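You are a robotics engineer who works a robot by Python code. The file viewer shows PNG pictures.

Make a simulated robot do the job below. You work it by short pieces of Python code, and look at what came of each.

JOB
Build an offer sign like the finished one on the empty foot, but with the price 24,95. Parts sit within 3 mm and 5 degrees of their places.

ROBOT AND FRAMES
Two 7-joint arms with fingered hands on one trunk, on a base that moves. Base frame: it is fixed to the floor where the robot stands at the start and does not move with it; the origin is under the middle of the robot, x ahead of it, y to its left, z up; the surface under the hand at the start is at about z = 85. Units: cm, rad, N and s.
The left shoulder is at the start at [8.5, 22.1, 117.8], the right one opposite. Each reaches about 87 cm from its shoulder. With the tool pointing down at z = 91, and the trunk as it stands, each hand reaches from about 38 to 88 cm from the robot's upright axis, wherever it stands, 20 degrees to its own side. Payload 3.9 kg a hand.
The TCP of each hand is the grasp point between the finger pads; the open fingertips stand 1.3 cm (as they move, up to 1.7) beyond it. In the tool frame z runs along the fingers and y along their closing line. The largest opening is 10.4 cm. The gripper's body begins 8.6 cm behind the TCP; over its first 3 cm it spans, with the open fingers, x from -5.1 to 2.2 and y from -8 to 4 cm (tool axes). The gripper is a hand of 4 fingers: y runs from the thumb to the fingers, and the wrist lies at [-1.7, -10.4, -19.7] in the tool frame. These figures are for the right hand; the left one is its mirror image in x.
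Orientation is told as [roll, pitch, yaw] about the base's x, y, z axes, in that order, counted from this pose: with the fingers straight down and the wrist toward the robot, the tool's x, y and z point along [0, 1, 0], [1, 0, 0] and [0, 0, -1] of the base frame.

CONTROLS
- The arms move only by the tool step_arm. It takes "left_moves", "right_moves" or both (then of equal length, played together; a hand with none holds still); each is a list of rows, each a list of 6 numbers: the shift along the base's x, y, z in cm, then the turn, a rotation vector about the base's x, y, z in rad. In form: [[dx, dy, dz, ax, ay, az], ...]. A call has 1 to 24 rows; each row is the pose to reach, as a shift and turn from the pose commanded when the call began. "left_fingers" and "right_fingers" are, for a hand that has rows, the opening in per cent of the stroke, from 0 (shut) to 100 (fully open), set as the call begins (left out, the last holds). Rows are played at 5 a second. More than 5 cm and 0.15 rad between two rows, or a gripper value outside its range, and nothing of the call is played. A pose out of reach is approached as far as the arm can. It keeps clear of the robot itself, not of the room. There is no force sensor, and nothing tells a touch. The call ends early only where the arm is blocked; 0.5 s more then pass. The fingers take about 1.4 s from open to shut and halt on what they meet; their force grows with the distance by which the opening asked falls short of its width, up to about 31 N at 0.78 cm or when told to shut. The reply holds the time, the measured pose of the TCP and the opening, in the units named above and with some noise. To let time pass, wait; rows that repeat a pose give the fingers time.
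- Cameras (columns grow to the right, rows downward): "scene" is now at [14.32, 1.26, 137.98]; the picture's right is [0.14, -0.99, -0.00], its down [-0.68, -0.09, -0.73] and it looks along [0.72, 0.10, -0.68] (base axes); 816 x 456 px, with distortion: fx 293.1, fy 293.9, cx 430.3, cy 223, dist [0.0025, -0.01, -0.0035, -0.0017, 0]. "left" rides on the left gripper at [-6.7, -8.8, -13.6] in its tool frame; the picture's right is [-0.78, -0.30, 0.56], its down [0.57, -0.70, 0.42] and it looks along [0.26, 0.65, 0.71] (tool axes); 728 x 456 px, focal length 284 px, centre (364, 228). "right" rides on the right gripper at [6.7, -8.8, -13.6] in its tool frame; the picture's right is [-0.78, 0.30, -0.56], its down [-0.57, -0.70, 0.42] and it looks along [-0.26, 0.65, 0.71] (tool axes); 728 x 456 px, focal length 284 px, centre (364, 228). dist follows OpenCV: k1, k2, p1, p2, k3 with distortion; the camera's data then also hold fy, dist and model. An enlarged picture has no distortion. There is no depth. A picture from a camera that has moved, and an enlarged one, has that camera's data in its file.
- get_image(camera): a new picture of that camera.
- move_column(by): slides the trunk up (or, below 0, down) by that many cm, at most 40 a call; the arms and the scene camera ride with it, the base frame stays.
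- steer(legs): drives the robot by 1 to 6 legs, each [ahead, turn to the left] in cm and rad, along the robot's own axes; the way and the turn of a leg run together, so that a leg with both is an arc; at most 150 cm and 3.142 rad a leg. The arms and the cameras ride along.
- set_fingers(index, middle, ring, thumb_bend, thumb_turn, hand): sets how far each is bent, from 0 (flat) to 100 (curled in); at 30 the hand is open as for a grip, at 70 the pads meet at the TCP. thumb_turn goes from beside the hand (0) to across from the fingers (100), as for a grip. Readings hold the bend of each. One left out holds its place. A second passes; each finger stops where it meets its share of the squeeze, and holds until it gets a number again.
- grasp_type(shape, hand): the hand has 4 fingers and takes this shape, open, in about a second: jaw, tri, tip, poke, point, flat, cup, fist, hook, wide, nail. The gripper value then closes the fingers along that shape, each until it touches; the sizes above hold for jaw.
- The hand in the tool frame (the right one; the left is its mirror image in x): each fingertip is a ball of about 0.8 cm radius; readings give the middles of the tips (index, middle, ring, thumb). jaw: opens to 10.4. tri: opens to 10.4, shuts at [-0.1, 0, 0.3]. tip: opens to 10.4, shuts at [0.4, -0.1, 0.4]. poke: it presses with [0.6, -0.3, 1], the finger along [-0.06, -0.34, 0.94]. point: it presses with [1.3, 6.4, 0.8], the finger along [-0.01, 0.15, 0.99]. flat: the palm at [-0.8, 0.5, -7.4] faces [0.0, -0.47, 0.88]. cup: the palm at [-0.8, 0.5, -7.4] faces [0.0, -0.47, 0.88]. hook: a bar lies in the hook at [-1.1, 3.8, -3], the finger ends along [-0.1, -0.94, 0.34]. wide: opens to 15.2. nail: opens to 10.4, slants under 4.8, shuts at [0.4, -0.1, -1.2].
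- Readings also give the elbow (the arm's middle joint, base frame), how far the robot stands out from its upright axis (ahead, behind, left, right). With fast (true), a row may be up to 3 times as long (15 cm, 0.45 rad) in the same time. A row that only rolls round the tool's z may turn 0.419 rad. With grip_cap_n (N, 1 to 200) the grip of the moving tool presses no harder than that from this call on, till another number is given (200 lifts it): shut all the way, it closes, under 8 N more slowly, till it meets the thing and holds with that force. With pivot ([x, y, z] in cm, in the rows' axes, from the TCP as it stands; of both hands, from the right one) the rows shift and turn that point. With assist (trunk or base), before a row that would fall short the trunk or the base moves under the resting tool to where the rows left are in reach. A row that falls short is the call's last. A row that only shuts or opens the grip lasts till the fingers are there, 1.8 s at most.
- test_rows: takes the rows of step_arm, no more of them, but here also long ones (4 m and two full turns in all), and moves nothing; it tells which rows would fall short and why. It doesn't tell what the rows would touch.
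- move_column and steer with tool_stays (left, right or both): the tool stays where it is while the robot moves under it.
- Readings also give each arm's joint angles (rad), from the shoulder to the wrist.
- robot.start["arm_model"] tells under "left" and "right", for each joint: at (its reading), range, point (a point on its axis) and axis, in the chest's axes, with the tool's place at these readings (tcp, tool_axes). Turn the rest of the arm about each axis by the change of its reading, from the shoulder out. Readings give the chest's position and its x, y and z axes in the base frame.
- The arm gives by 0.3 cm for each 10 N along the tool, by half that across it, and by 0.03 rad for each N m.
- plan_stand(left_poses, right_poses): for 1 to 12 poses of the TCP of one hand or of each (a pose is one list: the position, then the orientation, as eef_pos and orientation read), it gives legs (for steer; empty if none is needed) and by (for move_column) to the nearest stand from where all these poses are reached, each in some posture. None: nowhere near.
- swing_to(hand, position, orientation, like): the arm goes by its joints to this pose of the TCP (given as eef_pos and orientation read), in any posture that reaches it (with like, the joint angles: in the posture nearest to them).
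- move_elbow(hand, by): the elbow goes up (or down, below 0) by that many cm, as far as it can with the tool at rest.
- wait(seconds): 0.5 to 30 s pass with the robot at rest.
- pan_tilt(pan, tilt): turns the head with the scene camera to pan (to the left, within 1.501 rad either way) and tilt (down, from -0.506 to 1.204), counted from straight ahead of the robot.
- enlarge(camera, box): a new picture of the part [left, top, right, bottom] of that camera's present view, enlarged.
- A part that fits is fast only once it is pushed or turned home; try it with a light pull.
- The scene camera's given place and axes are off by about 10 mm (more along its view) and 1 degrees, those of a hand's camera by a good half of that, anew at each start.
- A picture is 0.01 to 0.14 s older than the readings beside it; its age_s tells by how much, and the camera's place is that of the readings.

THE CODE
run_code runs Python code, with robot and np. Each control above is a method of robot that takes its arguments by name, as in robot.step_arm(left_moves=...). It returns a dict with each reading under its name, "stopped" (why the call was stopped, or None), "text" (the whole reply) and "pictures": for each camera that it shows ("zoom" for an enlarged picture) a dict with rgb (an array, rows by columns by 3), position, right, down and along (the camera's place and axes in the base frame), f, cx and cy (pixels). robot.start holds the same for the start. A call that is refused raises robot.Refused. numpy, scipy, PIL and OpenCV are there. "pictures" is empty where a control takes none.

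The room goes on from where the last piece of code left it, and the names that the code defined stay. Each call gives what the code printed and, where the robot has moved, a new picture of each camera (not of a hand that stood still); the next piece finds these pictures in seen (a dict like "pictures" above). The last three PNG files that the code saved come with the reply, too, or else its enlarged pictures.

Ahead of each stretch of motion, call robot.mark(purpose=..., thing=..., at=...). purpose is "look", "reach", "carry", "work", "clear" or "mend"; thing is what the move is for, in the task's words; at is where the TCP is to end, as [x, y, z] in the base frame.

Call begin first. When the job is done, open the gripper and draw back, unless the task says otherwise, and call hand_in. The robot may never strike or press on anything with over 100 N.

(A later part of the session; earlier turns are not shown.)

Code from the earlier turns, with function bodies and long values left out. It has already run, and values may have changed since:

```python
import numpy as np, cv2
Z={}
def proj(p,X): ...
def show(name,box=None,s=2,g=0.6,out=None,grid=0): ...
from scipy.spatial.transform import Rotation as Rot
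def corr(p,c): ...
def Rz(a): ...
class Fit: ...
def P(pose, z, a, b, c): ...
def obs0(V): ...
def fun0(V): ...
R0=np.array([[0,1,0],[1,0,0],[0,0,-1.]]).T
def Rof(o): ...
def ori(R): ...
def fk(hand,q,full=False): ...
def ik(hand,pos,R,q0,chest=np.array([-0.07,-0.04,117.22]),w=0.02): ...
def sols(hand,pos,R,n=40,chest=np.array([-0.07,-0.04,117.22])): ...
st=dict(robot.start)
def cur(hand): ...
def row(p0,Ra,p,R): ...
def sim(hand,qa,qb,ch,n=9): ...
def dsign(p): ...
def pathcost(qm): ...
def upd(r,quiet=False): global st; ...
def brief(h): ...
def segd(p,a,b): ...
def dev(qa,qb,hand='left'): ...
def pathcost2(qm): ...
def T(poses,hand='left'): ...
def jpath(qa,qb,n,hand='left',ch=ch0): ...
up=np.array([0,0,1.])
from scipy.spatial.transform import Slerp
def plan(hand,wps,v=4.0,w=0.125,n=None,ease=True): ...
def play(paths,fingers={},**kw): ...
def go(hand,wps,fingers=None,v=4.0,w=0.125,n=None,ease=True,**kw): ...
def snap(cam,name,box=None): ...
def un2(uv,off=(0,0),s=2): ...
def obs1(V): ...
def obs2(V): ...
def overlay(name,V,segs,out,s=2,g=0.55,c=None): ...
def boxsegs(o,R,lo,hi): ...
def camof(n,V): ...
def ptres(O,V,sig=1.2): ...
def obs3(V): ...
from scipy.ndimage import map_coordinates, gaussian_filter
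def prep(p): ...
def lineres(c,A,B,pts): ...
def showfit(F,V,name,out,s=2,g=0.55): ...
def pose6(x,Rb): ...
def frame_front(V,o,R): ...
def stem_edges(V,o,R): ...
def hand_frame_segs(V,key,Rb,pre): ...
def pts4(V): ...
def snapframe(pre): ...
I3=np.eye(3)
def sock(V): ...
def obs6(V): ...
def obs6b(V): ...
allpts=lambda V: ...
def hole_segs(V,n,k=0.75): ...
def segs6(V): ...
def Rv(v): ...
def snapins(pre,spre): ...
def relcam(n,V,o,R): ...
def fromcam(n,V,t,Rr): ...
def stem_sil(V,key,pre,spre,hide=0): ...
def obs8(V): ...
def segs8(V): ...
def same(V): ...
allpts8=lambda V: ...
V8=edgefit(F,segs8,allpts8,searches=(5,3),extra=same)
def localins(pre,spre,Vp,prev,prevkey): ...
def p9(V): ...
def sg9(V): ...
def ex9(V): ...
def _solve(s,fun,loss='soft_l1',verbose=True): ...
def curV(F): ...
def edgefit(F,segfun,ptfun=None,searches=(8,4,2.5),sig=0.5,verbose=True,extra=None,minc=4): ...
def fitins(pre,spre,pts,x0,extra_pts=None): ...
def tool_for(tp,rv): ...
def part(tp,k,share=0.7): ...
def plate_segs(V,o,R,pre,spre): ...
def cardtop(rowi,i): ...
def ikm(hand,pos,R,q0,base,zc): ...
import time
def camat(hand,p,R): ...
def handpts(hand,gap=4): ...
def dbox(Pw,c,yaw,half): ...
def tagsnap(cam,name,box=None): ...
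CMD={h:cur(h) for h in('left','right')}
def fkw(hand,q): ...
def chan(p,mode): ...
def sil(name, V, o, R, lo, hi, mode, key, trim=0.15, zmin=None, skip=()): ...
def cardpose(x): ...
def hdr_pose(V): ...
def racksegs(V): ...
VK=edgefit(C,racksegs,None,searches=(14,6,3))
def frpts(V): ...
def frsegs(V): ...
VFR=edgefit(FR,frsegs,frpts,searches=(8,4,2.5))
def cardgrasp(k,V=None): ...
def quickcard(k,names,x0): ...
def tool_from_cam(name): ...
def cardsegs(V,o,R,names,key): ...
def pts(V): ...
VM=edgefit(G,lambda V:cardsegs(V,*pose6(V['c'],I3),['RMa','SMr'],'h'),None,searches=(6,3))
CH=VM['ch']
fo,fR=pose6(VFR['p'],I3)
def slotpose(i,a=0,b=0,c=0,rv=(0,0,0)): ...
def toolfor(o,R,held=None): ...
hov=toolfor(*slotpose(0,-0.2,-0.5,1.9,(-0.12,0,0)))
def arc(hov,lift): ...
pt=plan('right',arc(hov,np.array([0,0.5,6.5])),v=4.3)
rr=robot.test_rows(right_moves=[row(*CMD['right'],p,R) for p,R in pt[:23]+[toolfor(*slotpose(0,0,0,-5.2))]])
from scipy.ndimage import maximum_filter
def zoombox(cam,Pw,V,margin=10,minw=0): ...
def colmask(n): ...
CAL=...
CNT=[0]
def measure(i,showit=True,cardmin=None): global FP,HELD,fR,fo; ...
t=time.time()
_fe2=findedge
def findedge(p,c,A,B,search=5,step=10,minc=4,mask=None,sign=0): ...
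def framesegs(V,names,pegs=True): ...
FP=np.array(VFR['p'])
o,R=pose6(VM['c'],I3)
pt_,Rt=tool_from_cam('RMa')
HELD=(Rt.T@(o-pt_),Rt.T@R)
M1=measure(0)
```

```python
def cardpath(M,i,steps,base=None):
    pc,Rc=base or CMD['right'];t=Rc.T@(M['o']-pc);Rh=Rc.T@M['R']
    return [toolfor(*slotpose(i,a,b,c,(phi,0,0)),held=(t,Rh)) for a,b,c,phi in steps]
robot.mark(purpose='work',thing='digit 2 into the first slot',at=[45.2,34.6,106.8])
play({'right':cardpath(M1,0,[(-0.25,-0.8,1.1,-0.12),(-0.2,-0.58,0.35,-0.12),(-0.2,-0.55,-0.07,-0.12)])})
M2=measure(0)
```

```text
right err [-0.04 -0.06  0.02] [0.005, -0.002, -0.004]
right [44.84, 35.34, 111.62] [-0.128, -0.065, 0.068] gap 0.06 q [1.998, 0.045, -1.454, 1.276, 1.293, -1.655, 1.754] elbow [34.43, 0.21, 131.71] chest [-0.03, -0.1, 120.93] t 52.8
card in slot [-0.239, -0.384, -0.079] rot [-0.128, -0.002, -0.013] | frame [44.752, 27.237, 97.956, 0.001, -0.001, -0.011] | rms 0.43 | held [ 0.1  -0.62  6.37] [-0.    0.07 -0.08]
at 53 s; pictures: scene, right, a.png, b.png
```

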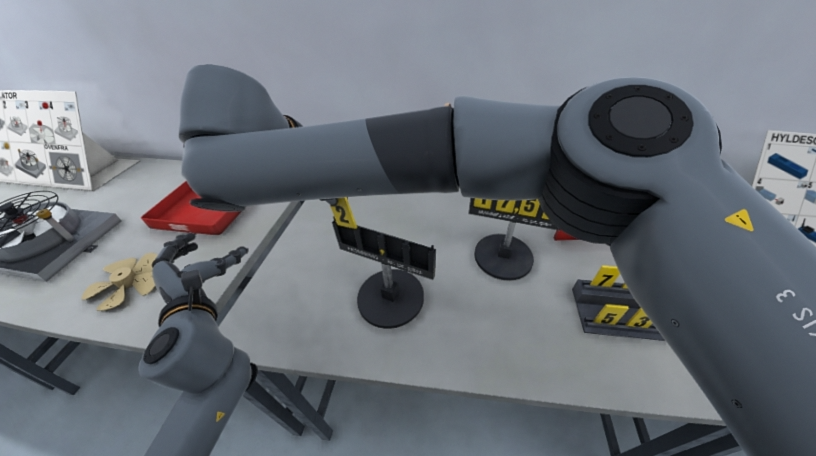

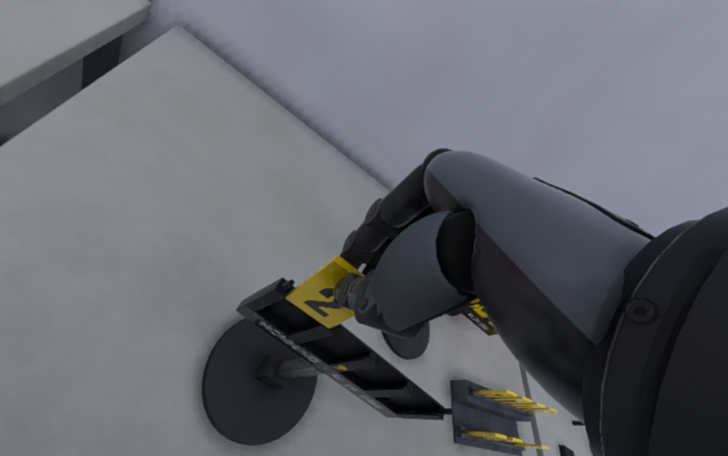

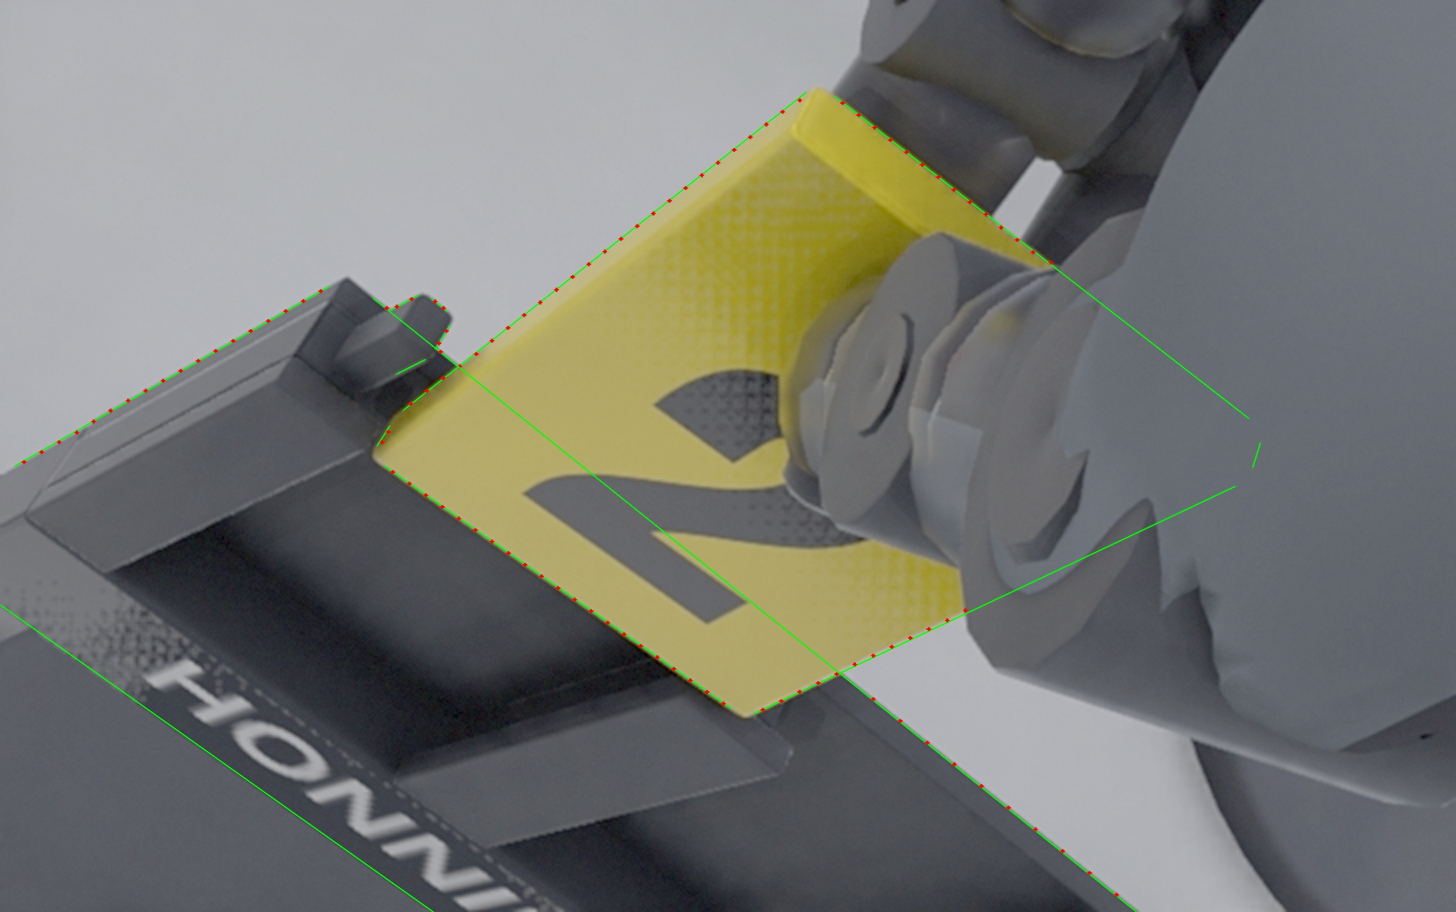

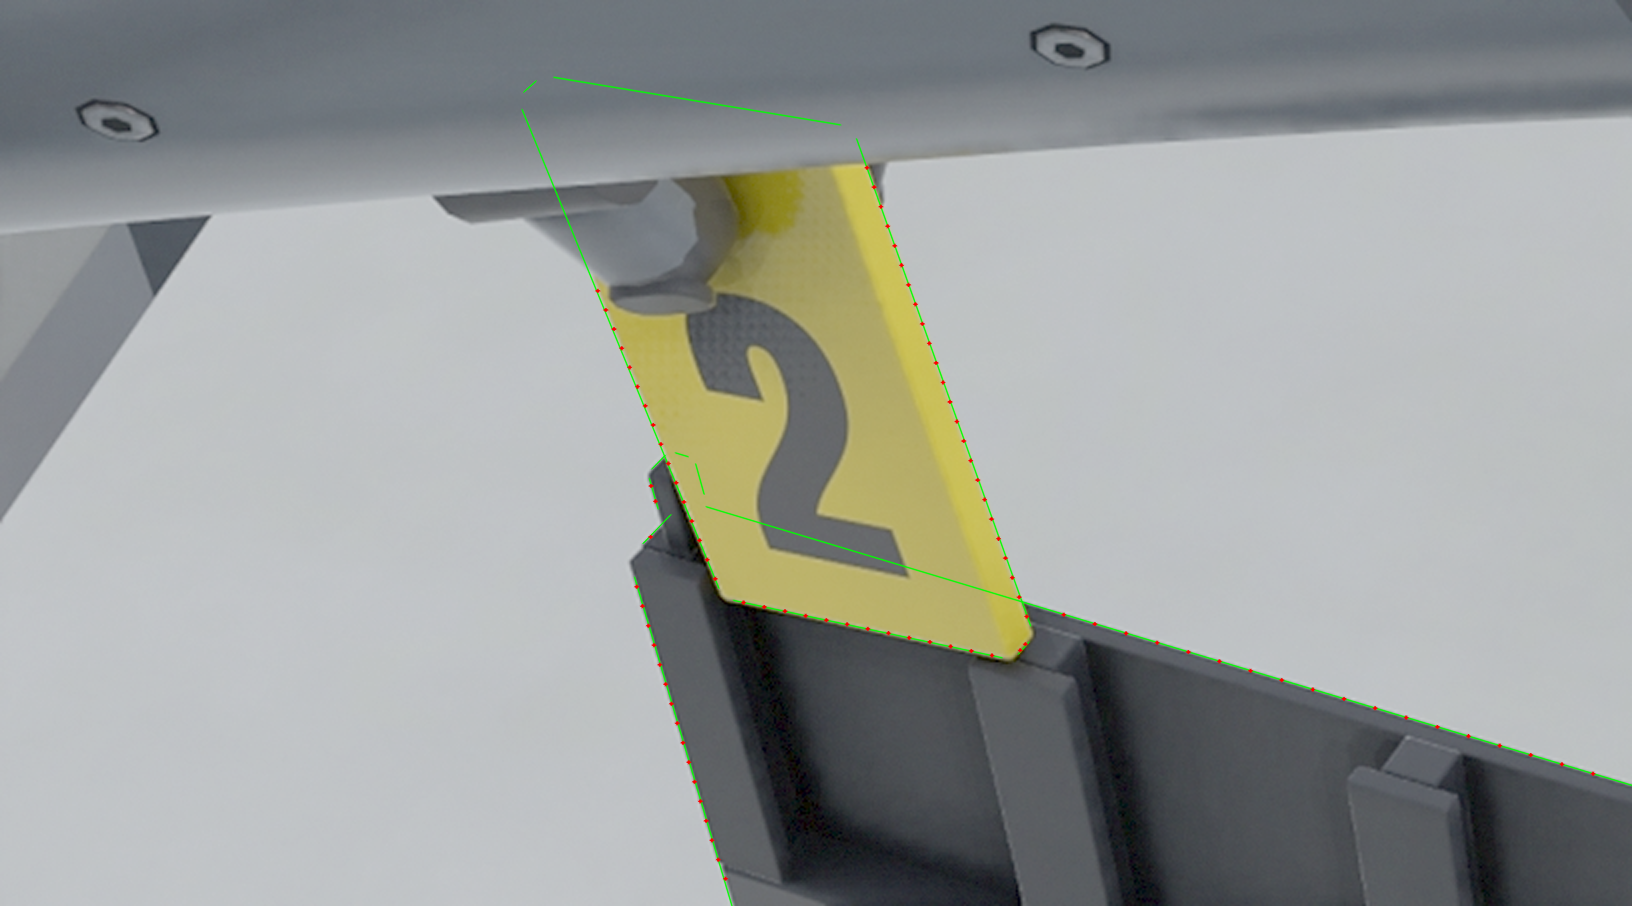

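```python
play({'right':cardpath(M2,0,[(0.16,-0.40,-0.08,-0.125),(0.16,-0.18,-0.08,-0.11),(0.15,0.02,-0.1,-0.07),(0.13,0.1,-0.22,-0.03),(0.08,0.07,-0.65,0)])})
M3=measure(0)
```

```text
right err [-0.08 -0.11  0.04] [-0.001, 0.005, -0.0]
right [45.12, 34.93, 111.17] [-0.006, -0.067, 0.076] gap 0.06 q [1.957, 0.157, -1.457, 1.443, 1.237, -1.569, 1.871] elbow [36.73, -2.41, 132.16] chest [0.08, -0.01, 121.02] t 54.2
card in slot [-0.024, 0.001, -0.561] rot [-0.007, 0.005, 0.006] | frame [44.759, 27.25, 97.986, 0.003, -0.002, -0.017] | rms 0.61 | held [ 0.1  -0.63  6.36] [-0.    0.07 -0.09]
at 54 s; pictures: scene, right, a.png, b.png
```

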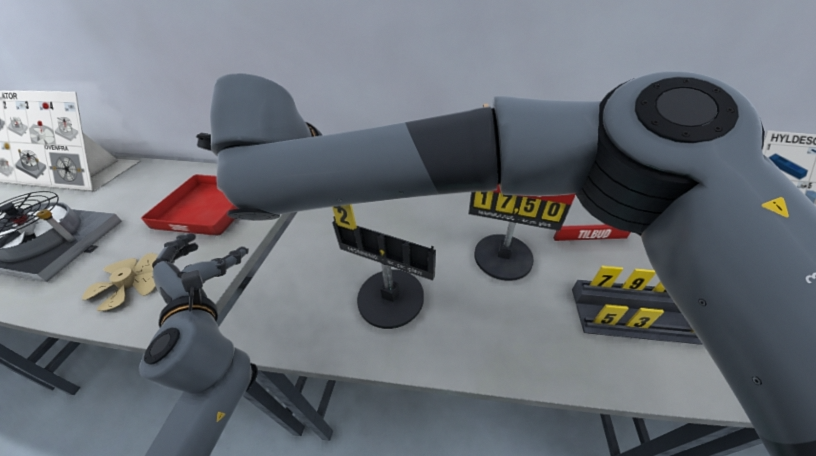

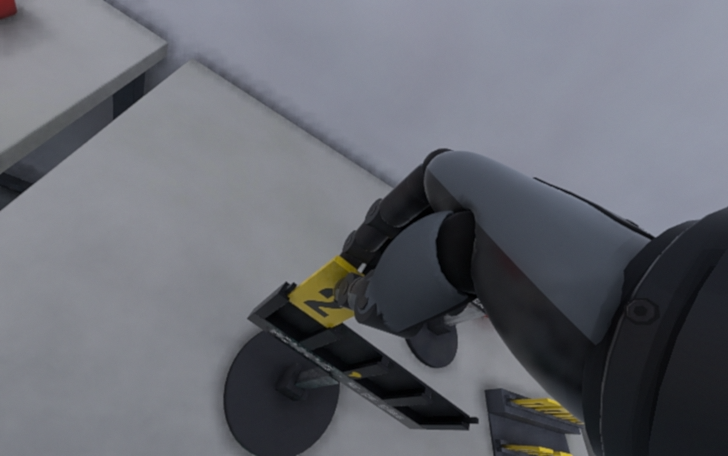

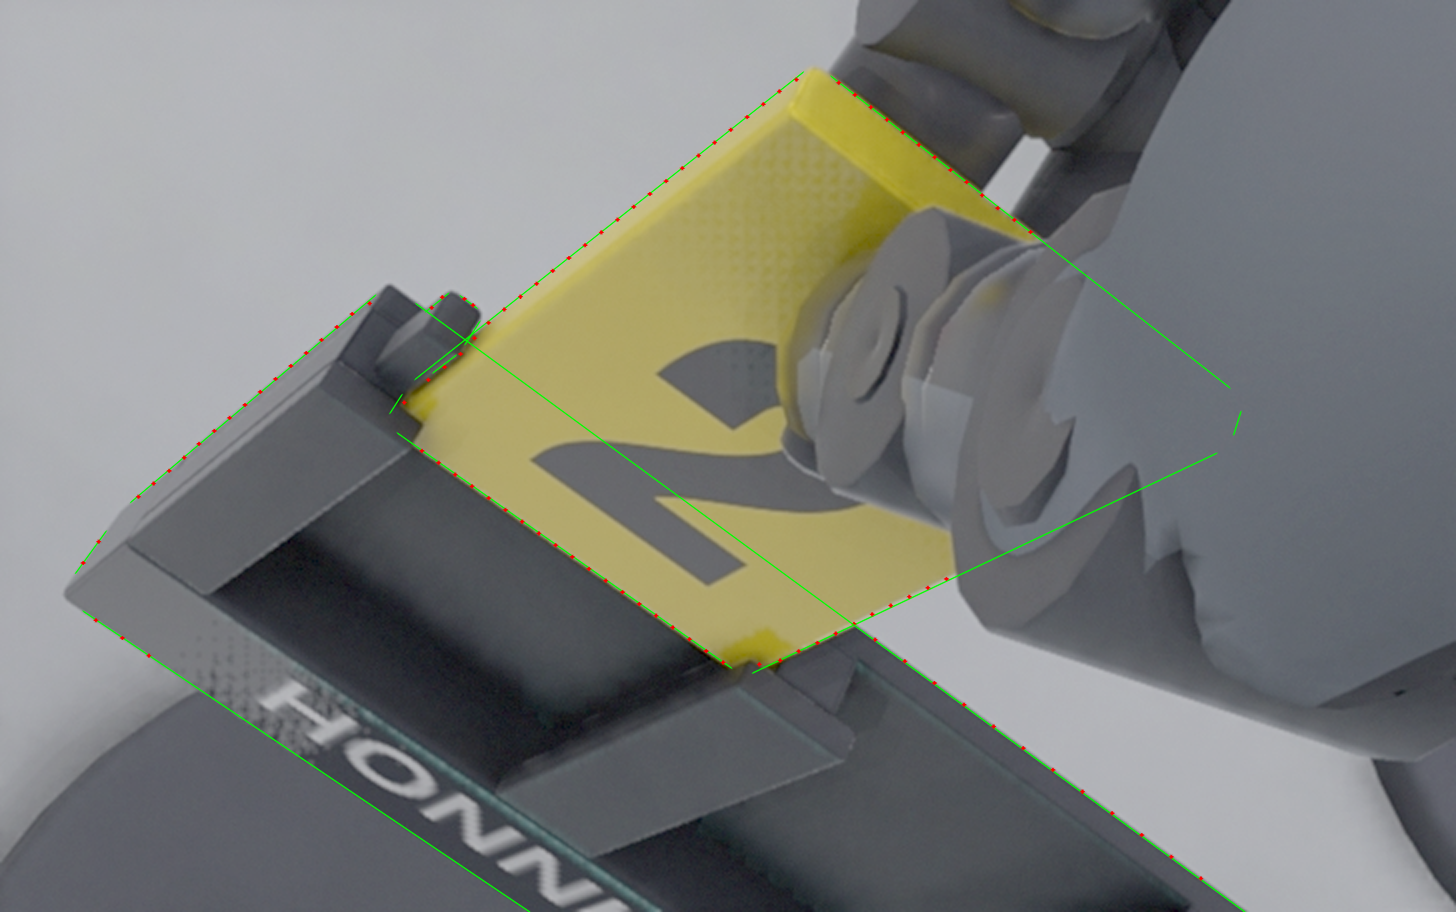

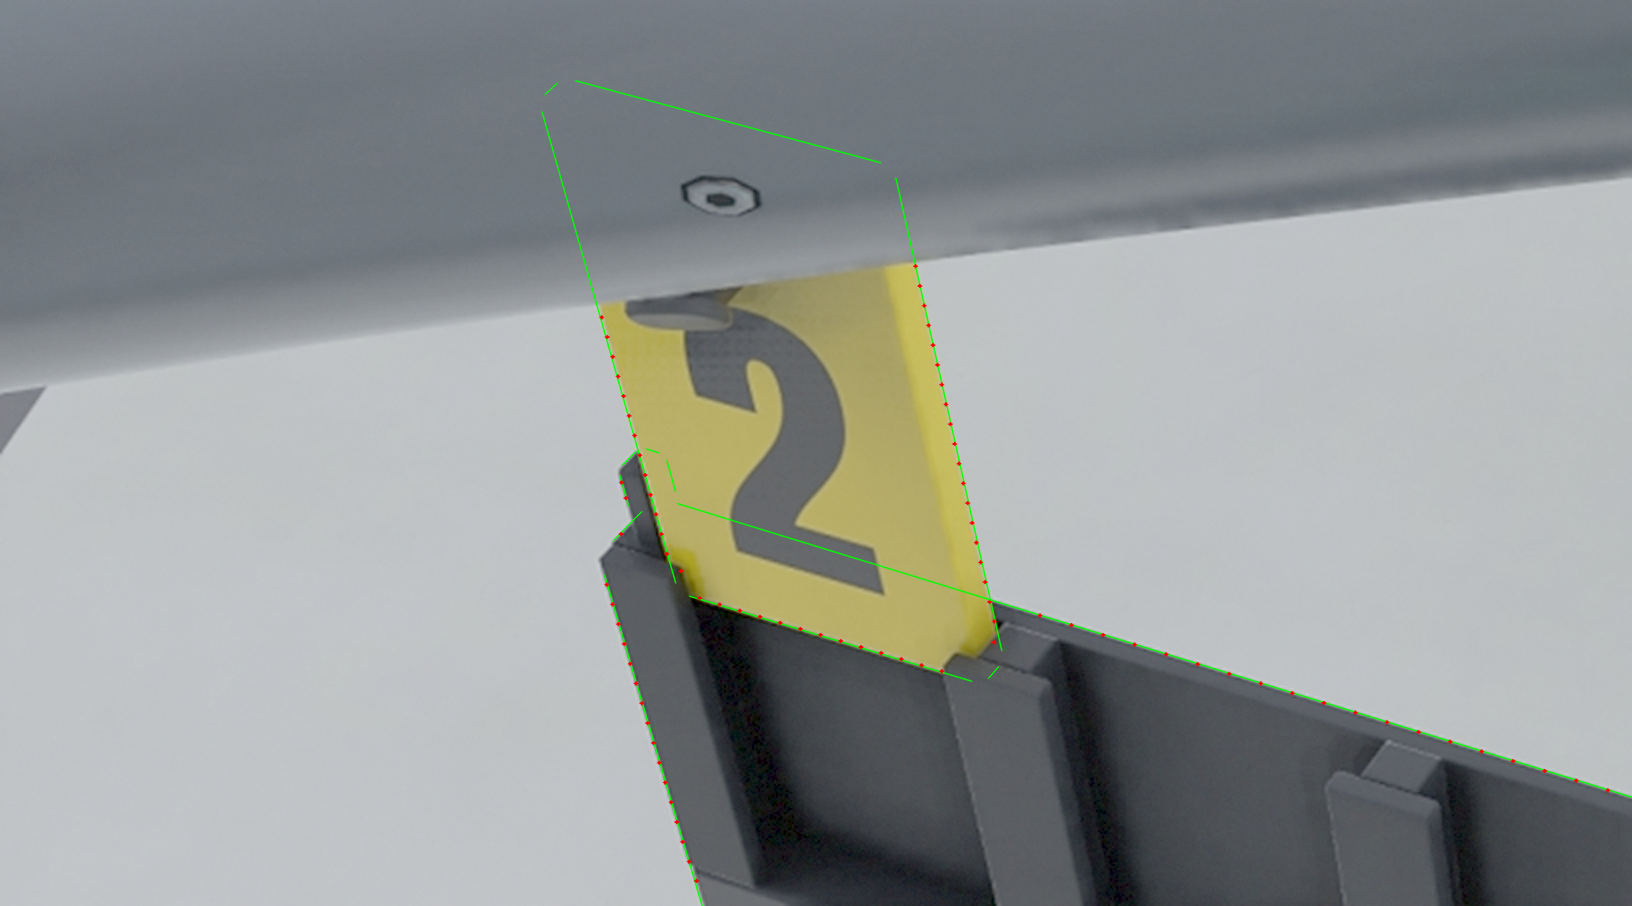

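```python
def finish(M,i,name):
    play({'right':cardpath(M,i,[(0.02,0,-1.2,0),(0.02,0,-2.2,0),(0.02,0,-3.3,0),(0.02,0,-4.3,0),(0.02,0,-4.9,0)])})
    p=snap('right','fin'+name,[255,225,415,365]);show('fin'+name,None,2,.5,'a')
robot.mark(purpose='work',thing='digit 2 into the first slot',at=[45.2,34.9,106.8])
finish(M3,0,'2')
```

```text
right err [-0.15 -0.13 -0.06] [-0.002, -0.003, -0.004]
right [45.07, 34.87, 106.73] [-0.001, -0.08, 0.066] gap 0.06 q [1.895, 0.127, -1.517, 1.463, 1.169, -1.539, 1.941] elbow [37.15, -2.58, 129.83] chest [0.09, 0.02, 121.01] t 55.6
at 56 s; pictures: scene, right, a.png
```

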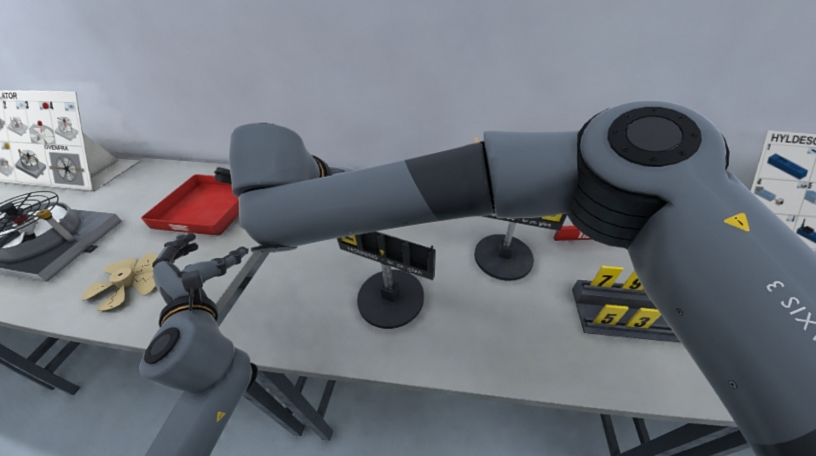

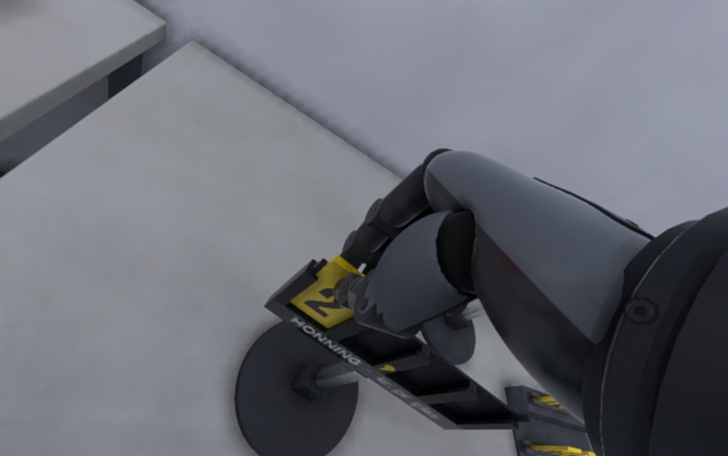

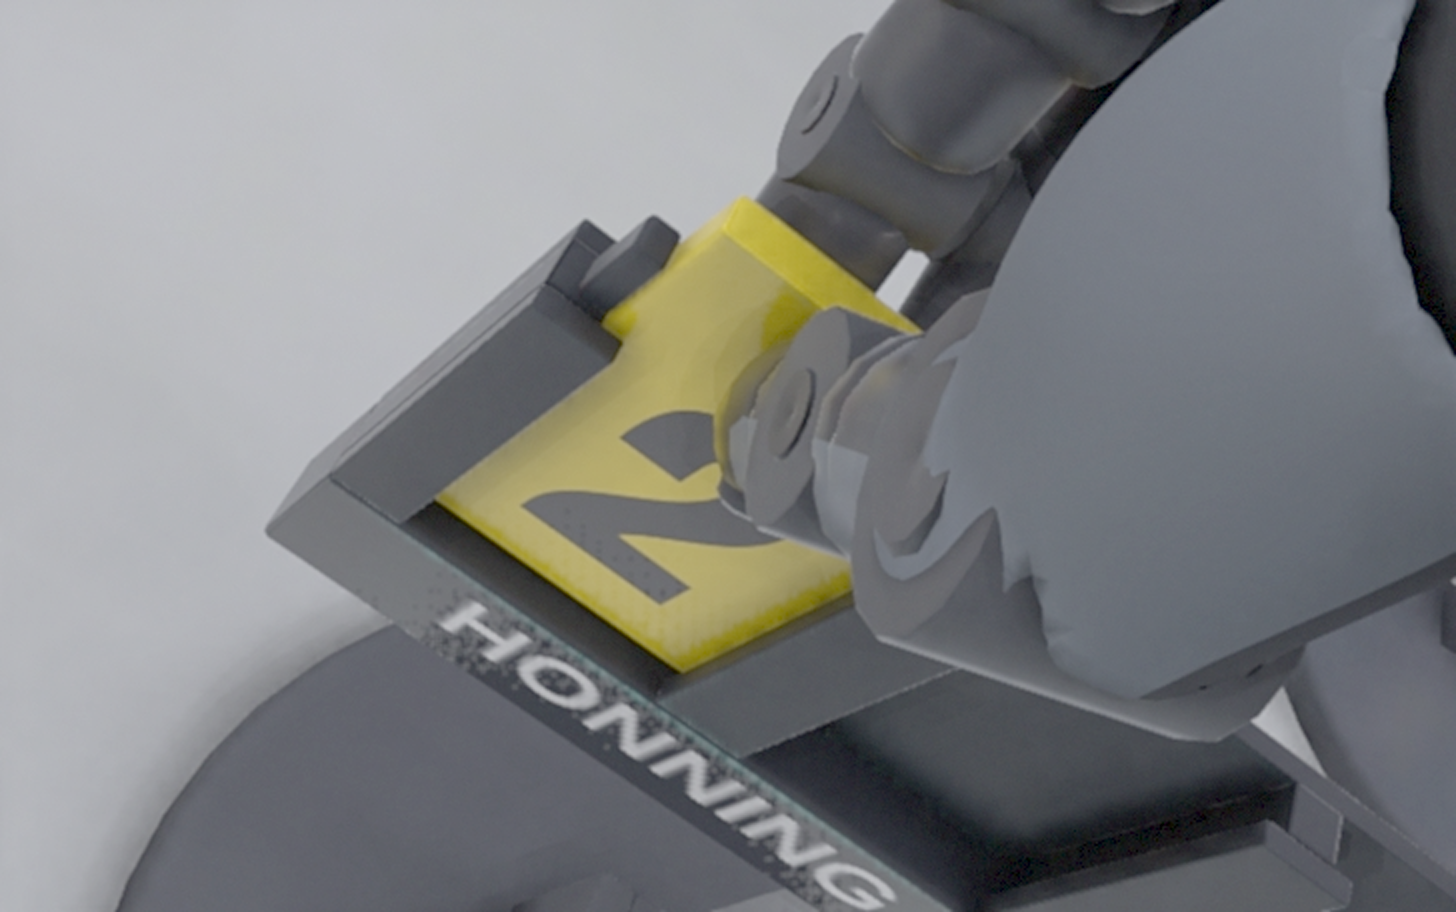

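```python
def release_and_go(name,nextk):
    pc,Rc=CMD['right']
    robot.mark(purpose='clear',thing='digit '+name,at=[float(a) for a in pc+3.5*up])
    play({'right':[(pc,Rc),(pc+0.2*up,Rc),(pc+1.5*up,Rc),(pc+3.5*up,Rc)]},{'right':24})
    snap('right','rel'+name,[235,235,395,375]);show('rel'+name,None,2,.5,'a')
    if nextk is None: return
    pg,Rg=cardgrasp(nextk);pc,Rc=CMD['right'];sl=Slerp([0,1],Rot.from_matrix([Rc,Rg]))
    wps=[]
    if pc[1]>26: wps.append((np.array([48,19,111.5]),sl(0.2).as_matrix()))
    wps+=[(np.array([53.5,5,110.]),sl(0.45).as_matrix())]
    if pg[1]<-20: wps.append((np.array([58.5,-12,105.5]),sl(0.75).as_matrix()))
    else: wps.append((np.array([56.5,-9,103.]),sl(0.8).as_matrix()))
    if pg[1]<-30: wps.append((pg+[-2,5,5.0],sl(0.97).as_matrix()))
    wps.append((pg+3*up,Rg))
    pt=plan('right',wps,v=4.3)
    rr=robot.test_rows(right_moves=[row(*CMD['right'],p,R) for p,R in pt[:22]+[pt[-1],(pg,Rg)]]);print(len(pt),rr['text'])
    if 'every row' not in rr['text']: return False
    robot.mark(purpose='reach',thing='digit '+nextk,at=[float(a) for a in pg])
    play({'right':pt});return True
def lookcard(k):
    CNT[0]+=1;tg='%02d'%CNT[0];x=VK['c'+k];o,R=cardpose(x);Pw=[o+R@[0,b*3.5,c] for b in(-1,1) for c in(1,-6)];names=[]
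    for cam,L in(('right','R'),('scene','S')):
        n=L+tg;p=snap(cam,n,zoombox(cam,Pw,CAL,15));p['stop']='s'+n;names.append(n)
    G,V=quickcard(k,names,x);showfit(G,V,names[0],'b');return V['c']
if release_and_go('2','4'):
    x4=lookcard('4');snap('scene','chk',[320,205,450,285]);show('chk',None,2,.6,'c')
```

```text
right err [ 0.1   0.07 -0.08] [-0.002, -0.003, -0.004]
right [45.32, 35.07, 110.21] [-0.001, -0.08, 0.066] gap 2.56 q [1.944, 0.145, -1.475, 1.445, 1.215, -1.564, 1.897] elbow [36.78, -2.41, 131.58] chest [0.1, 0.02, 121.06] t 58.0
20 every row is in reach
right fingertips at the last pose, as now bent (base frame): [[68.1, -33.3, 95.2], [68.6, -35.2, 95.2], [66.5, -37.7, 101.0], [64.4, -35.2, 95.4]]
right err [-0.02 -0.01 -0.01] [0.003, -0.003, 0.0]
right [66.41, -34.66, 98.57] [0.002, -0.004, 0.256] gap 2.56 q [1.251, 1.857, -1.597, 1.866, 1.529, -0.534, 0.377] elbow [23.84, -45.3, 130.0] chest [0.05, -0.0, 121.07] t 62.6
4 [66.402, -34.609, 96.258, 0.255, -0.005] pts 72
at 63 s; pictures: scene, right, a.png, b.png, c.png
```

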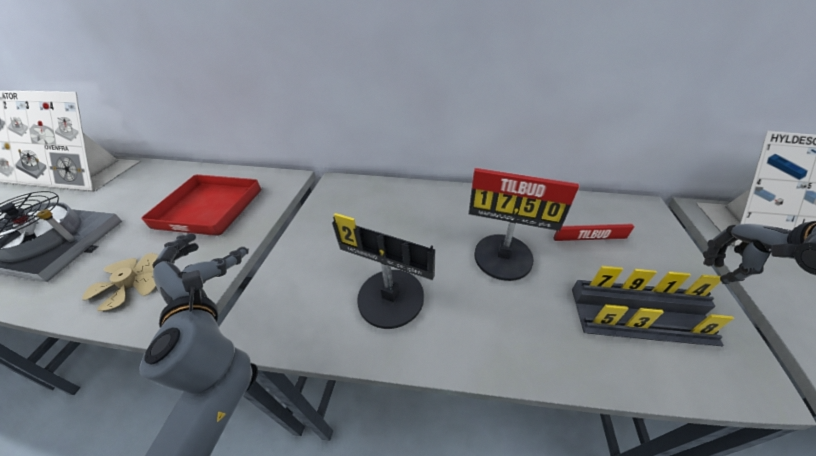

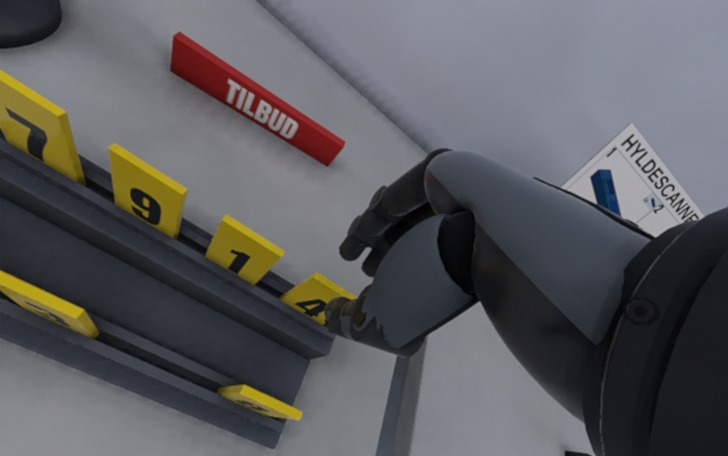

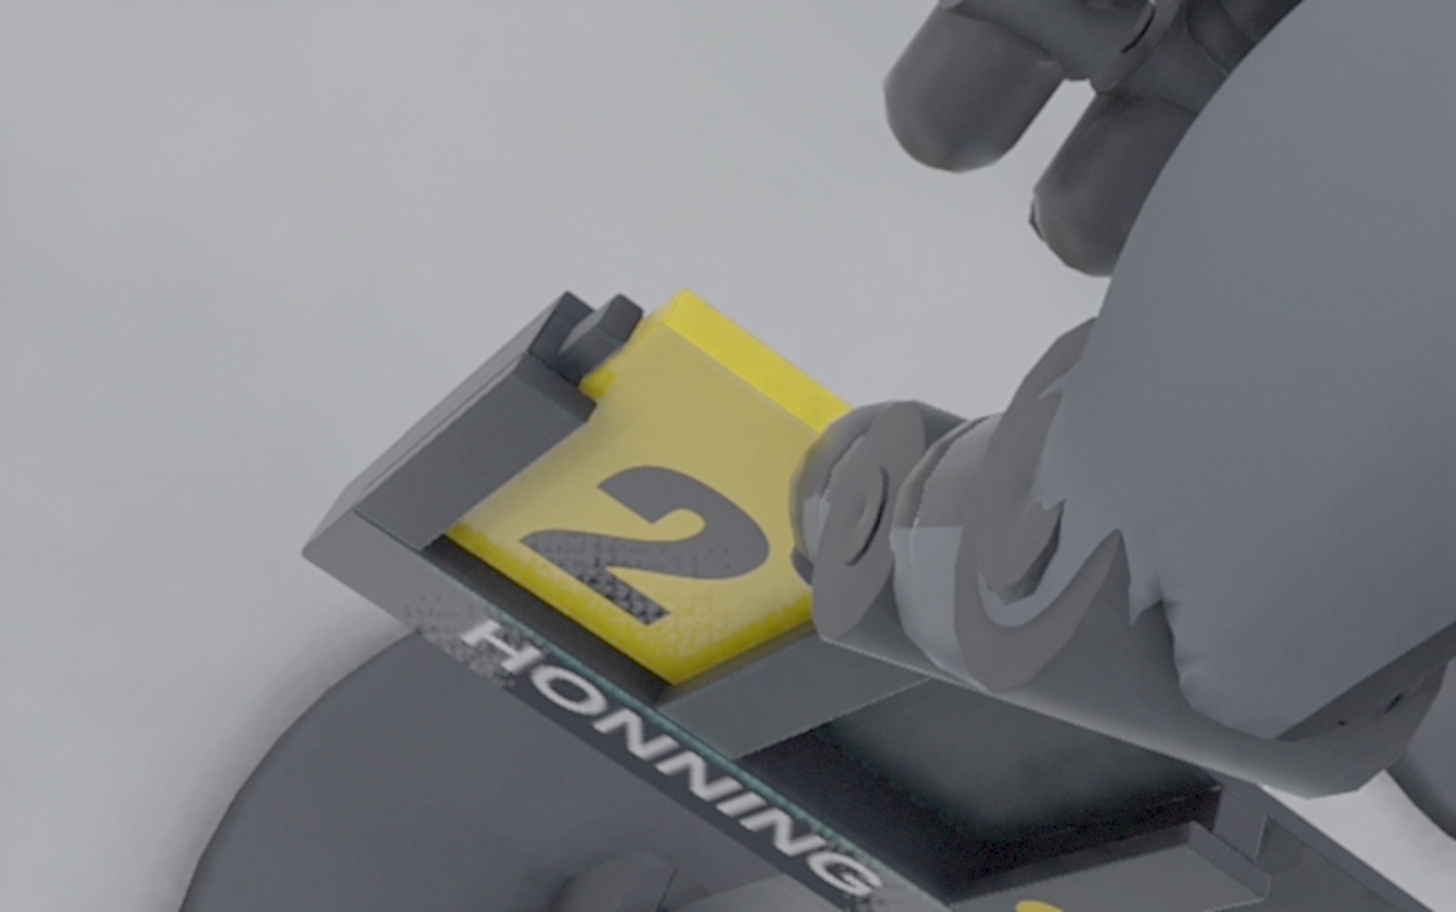

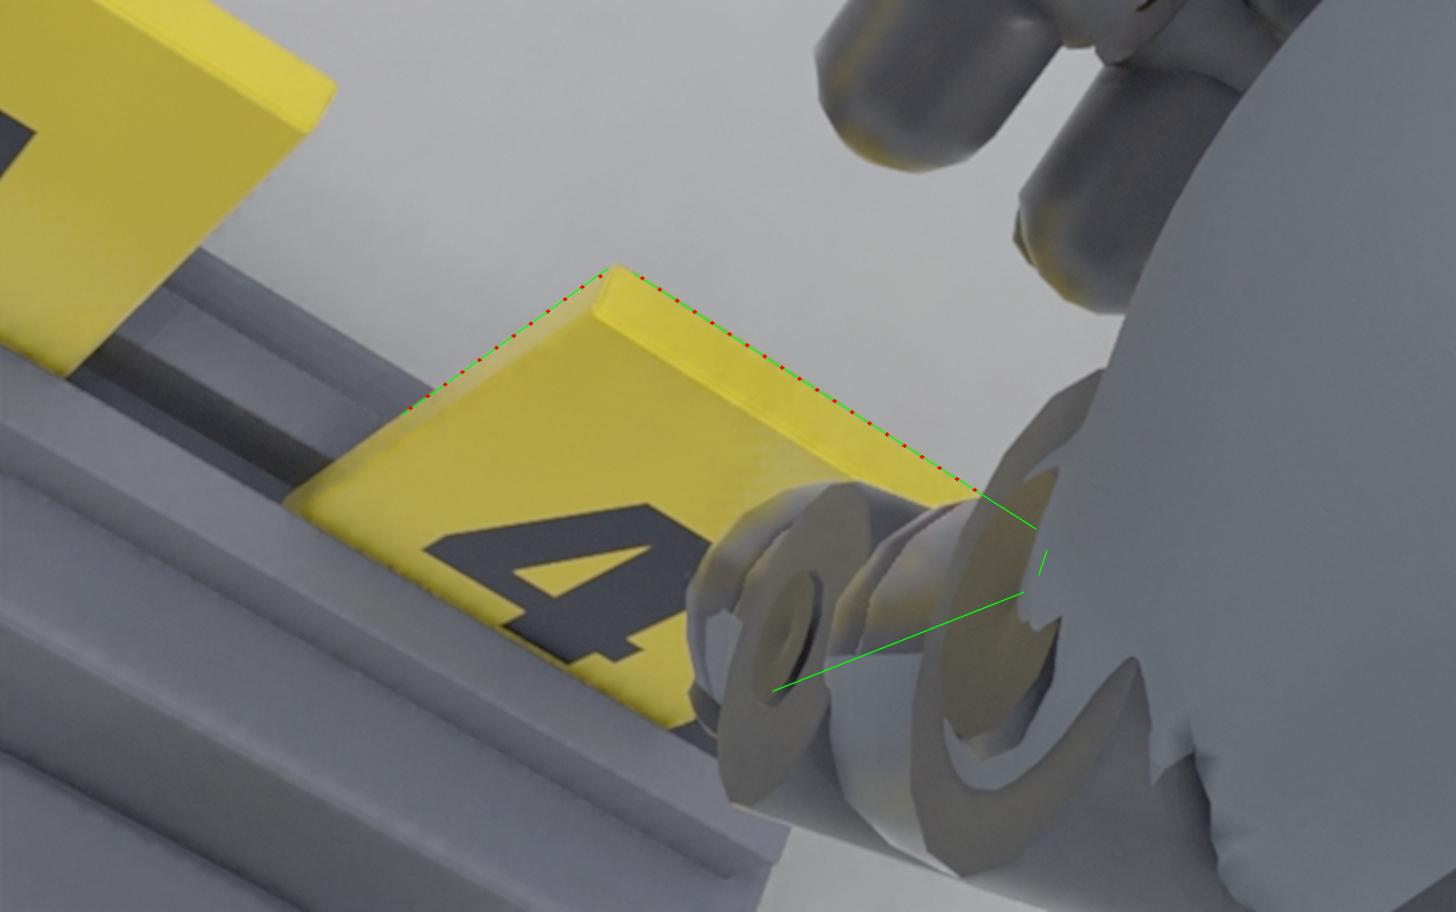

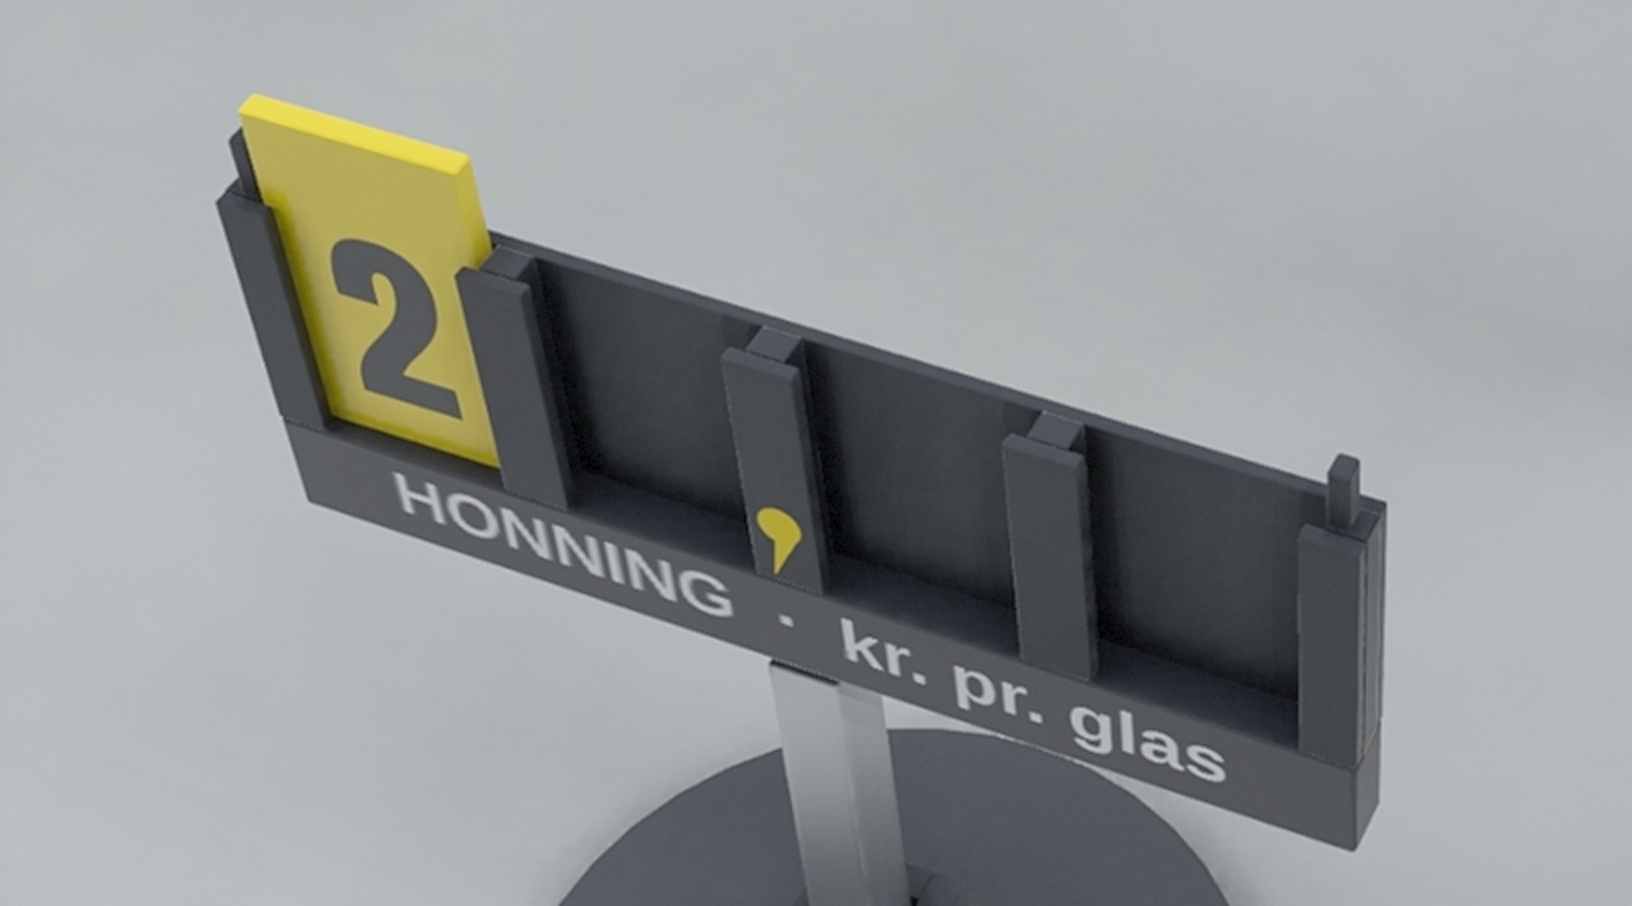

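```python
HELD0=(np.array([0.12,-0.55,6.4]),R0.T@Rv([0,0.065,-0.075]))
def pick_and_carry(k,x,i,side=-1):
    global HELD
    pg=np.array(x[:3])-0.7*up;Rg=CMD['right'][1]
    robot.mark(purpose='reach',thing='digit '+k,at=[float(a) for a in pg])
    go('right',[(pg,Rg)],n=3)
    go('right',[(pg,Rg)],fingers=0,n=1);print(st['right_fingertips'])
    n='grip'+k;snap('right',n,[270,230,400,350]);show(n,None,2,.6,'c');Z[n]['stop']=None
    G=Fit();G.fixed=dict(CAL);G.add('c',list(np.array(x[:3])-CH*up)+[0,0,0.2],[.2,.2,.05,.02,.1,.1])
    V=edgefit(G,lambda V:sil(n,V,*pose6(V['c'],I3),(-.22,-2.07,0),(.22,2.07,CH),'y','g',zmin=2.5),None,searches=(20,8,3),verbose=False)
    npts=sum(len(e) for e in G.E);print('in grip',V['c'],npts)
    if npts<15: return False
    HELD=HELD0
    hov=toolfor(*slotpose(i,-0.15,-0.2 if side<0 else 0.9,1.6 if i<3 else 2.0,(0.12*side,0,0)))
    pc,Rc=CMD['right'];sl=Slerp([0,1],Rot.from_matrix([Rc,hov[1]]))
    wps=[(pc+2.5*up,Rc),(pc+[-0.7,1,8],Rc)]
    if pc[1]<-20: wps.append((np.array([57.5,-11,110.]),sl(0.25).as_matrix()))
    else: wps.append((np.array([56,-9,108.]),sl(0.25).as_matrix()))
    wps+=[(np.array([53,5,114.]),sl(0.6).as_matrix())]
    wps.append((np.array([47,min(18,hov[0][1]-4),115.3]),sl(0.9).as_matrix()));wps.append(hov)
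    pt=plan('right',wps,v=4.3)
    rr=robot.test_rows(right_moves=[row(*CMD['right'],p,R) for p,R in pt[:22]+[pt[-1],toolfor(*slotpose(i,0,0,-5))]]);print(len(pt),rr['text'])
    if 'every row' not in rr['text']: return False
    robot.mark(purpose='carry',thing='digit %s to its slot'%k,at=[float(a) for a in toolfor(*slotpose(i,0,0,-4.9))[0]])
    play({'right':pt});return True
if pick_and_carry('4',x4,1): M1=measure(1)
```

```text
right err [-0.06  0.06 -0.19] [0.002, -0.004, 0.0]
right [66.34, -34.55, 95.37] [0.001, -0.004, 0.256] gap 2.56 q [1.197, 1.82, -1.623, 1.854, 1.447, -0.461, 0.442] elbow [24.68, -45.13, 129.28] chest [0.09, -0.02, 121.07] t 63.7
right err [-0.    0.01  0.01] [0.002, -0.006, 0.0]
right [66.4, -34.6, 95.57] [0.001, -0.006, 0.256] gap 0.01 q [1.197, 1.82, -1.623, 1.852, 1.449, -0.459, 0.44] elbow [24.68, -45.13, 129.28] chest [0.11, -0.01, 121.07] t 65.4
[[0.71, 0.72, 0.51], [-1.09, 0.69, 0.29], [-3.01, -0.7, -5.91], [0.02, -0.82, 0.19]]
in grip [ 66.37 -34.75  89.13   0.    -0.01   0.26] 24
21 every row is in reach
right fingertips at the last pose, as now bent (base frame): [[45.6, 30.3, 106.4], [45.7, 28.6, 106.5], [44.0, 26.5, 112.6], [44.1, 29.6, 106.5]]
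right err [-0.   -0.02 -0.07] [0.005, -0.004, 0.004]
right [44.77, 30.14, 113.3] [-0.115, -0.062, 0.068] gap 0.01 q [1.934, 0.25, -1.386, 1.569, 1.255, -1.735, 1.819] elbow [37.88, -4.92, 132.54] chest [0.09, -0.01, 121.05] t 70.7
card in slot [-0.129, -0.89, 1.822] rot [-0.129, -0.025, 0.035] | frame [44.837, 27.309, 98.001, -0.004, -0.001, -0.018] | rms 0.61 | held [-0.22 -0.5   6.25] [-0.02  0.04 -0.04]
at 71 s; pictures: scene, right, c.png, a.png, b.png
```

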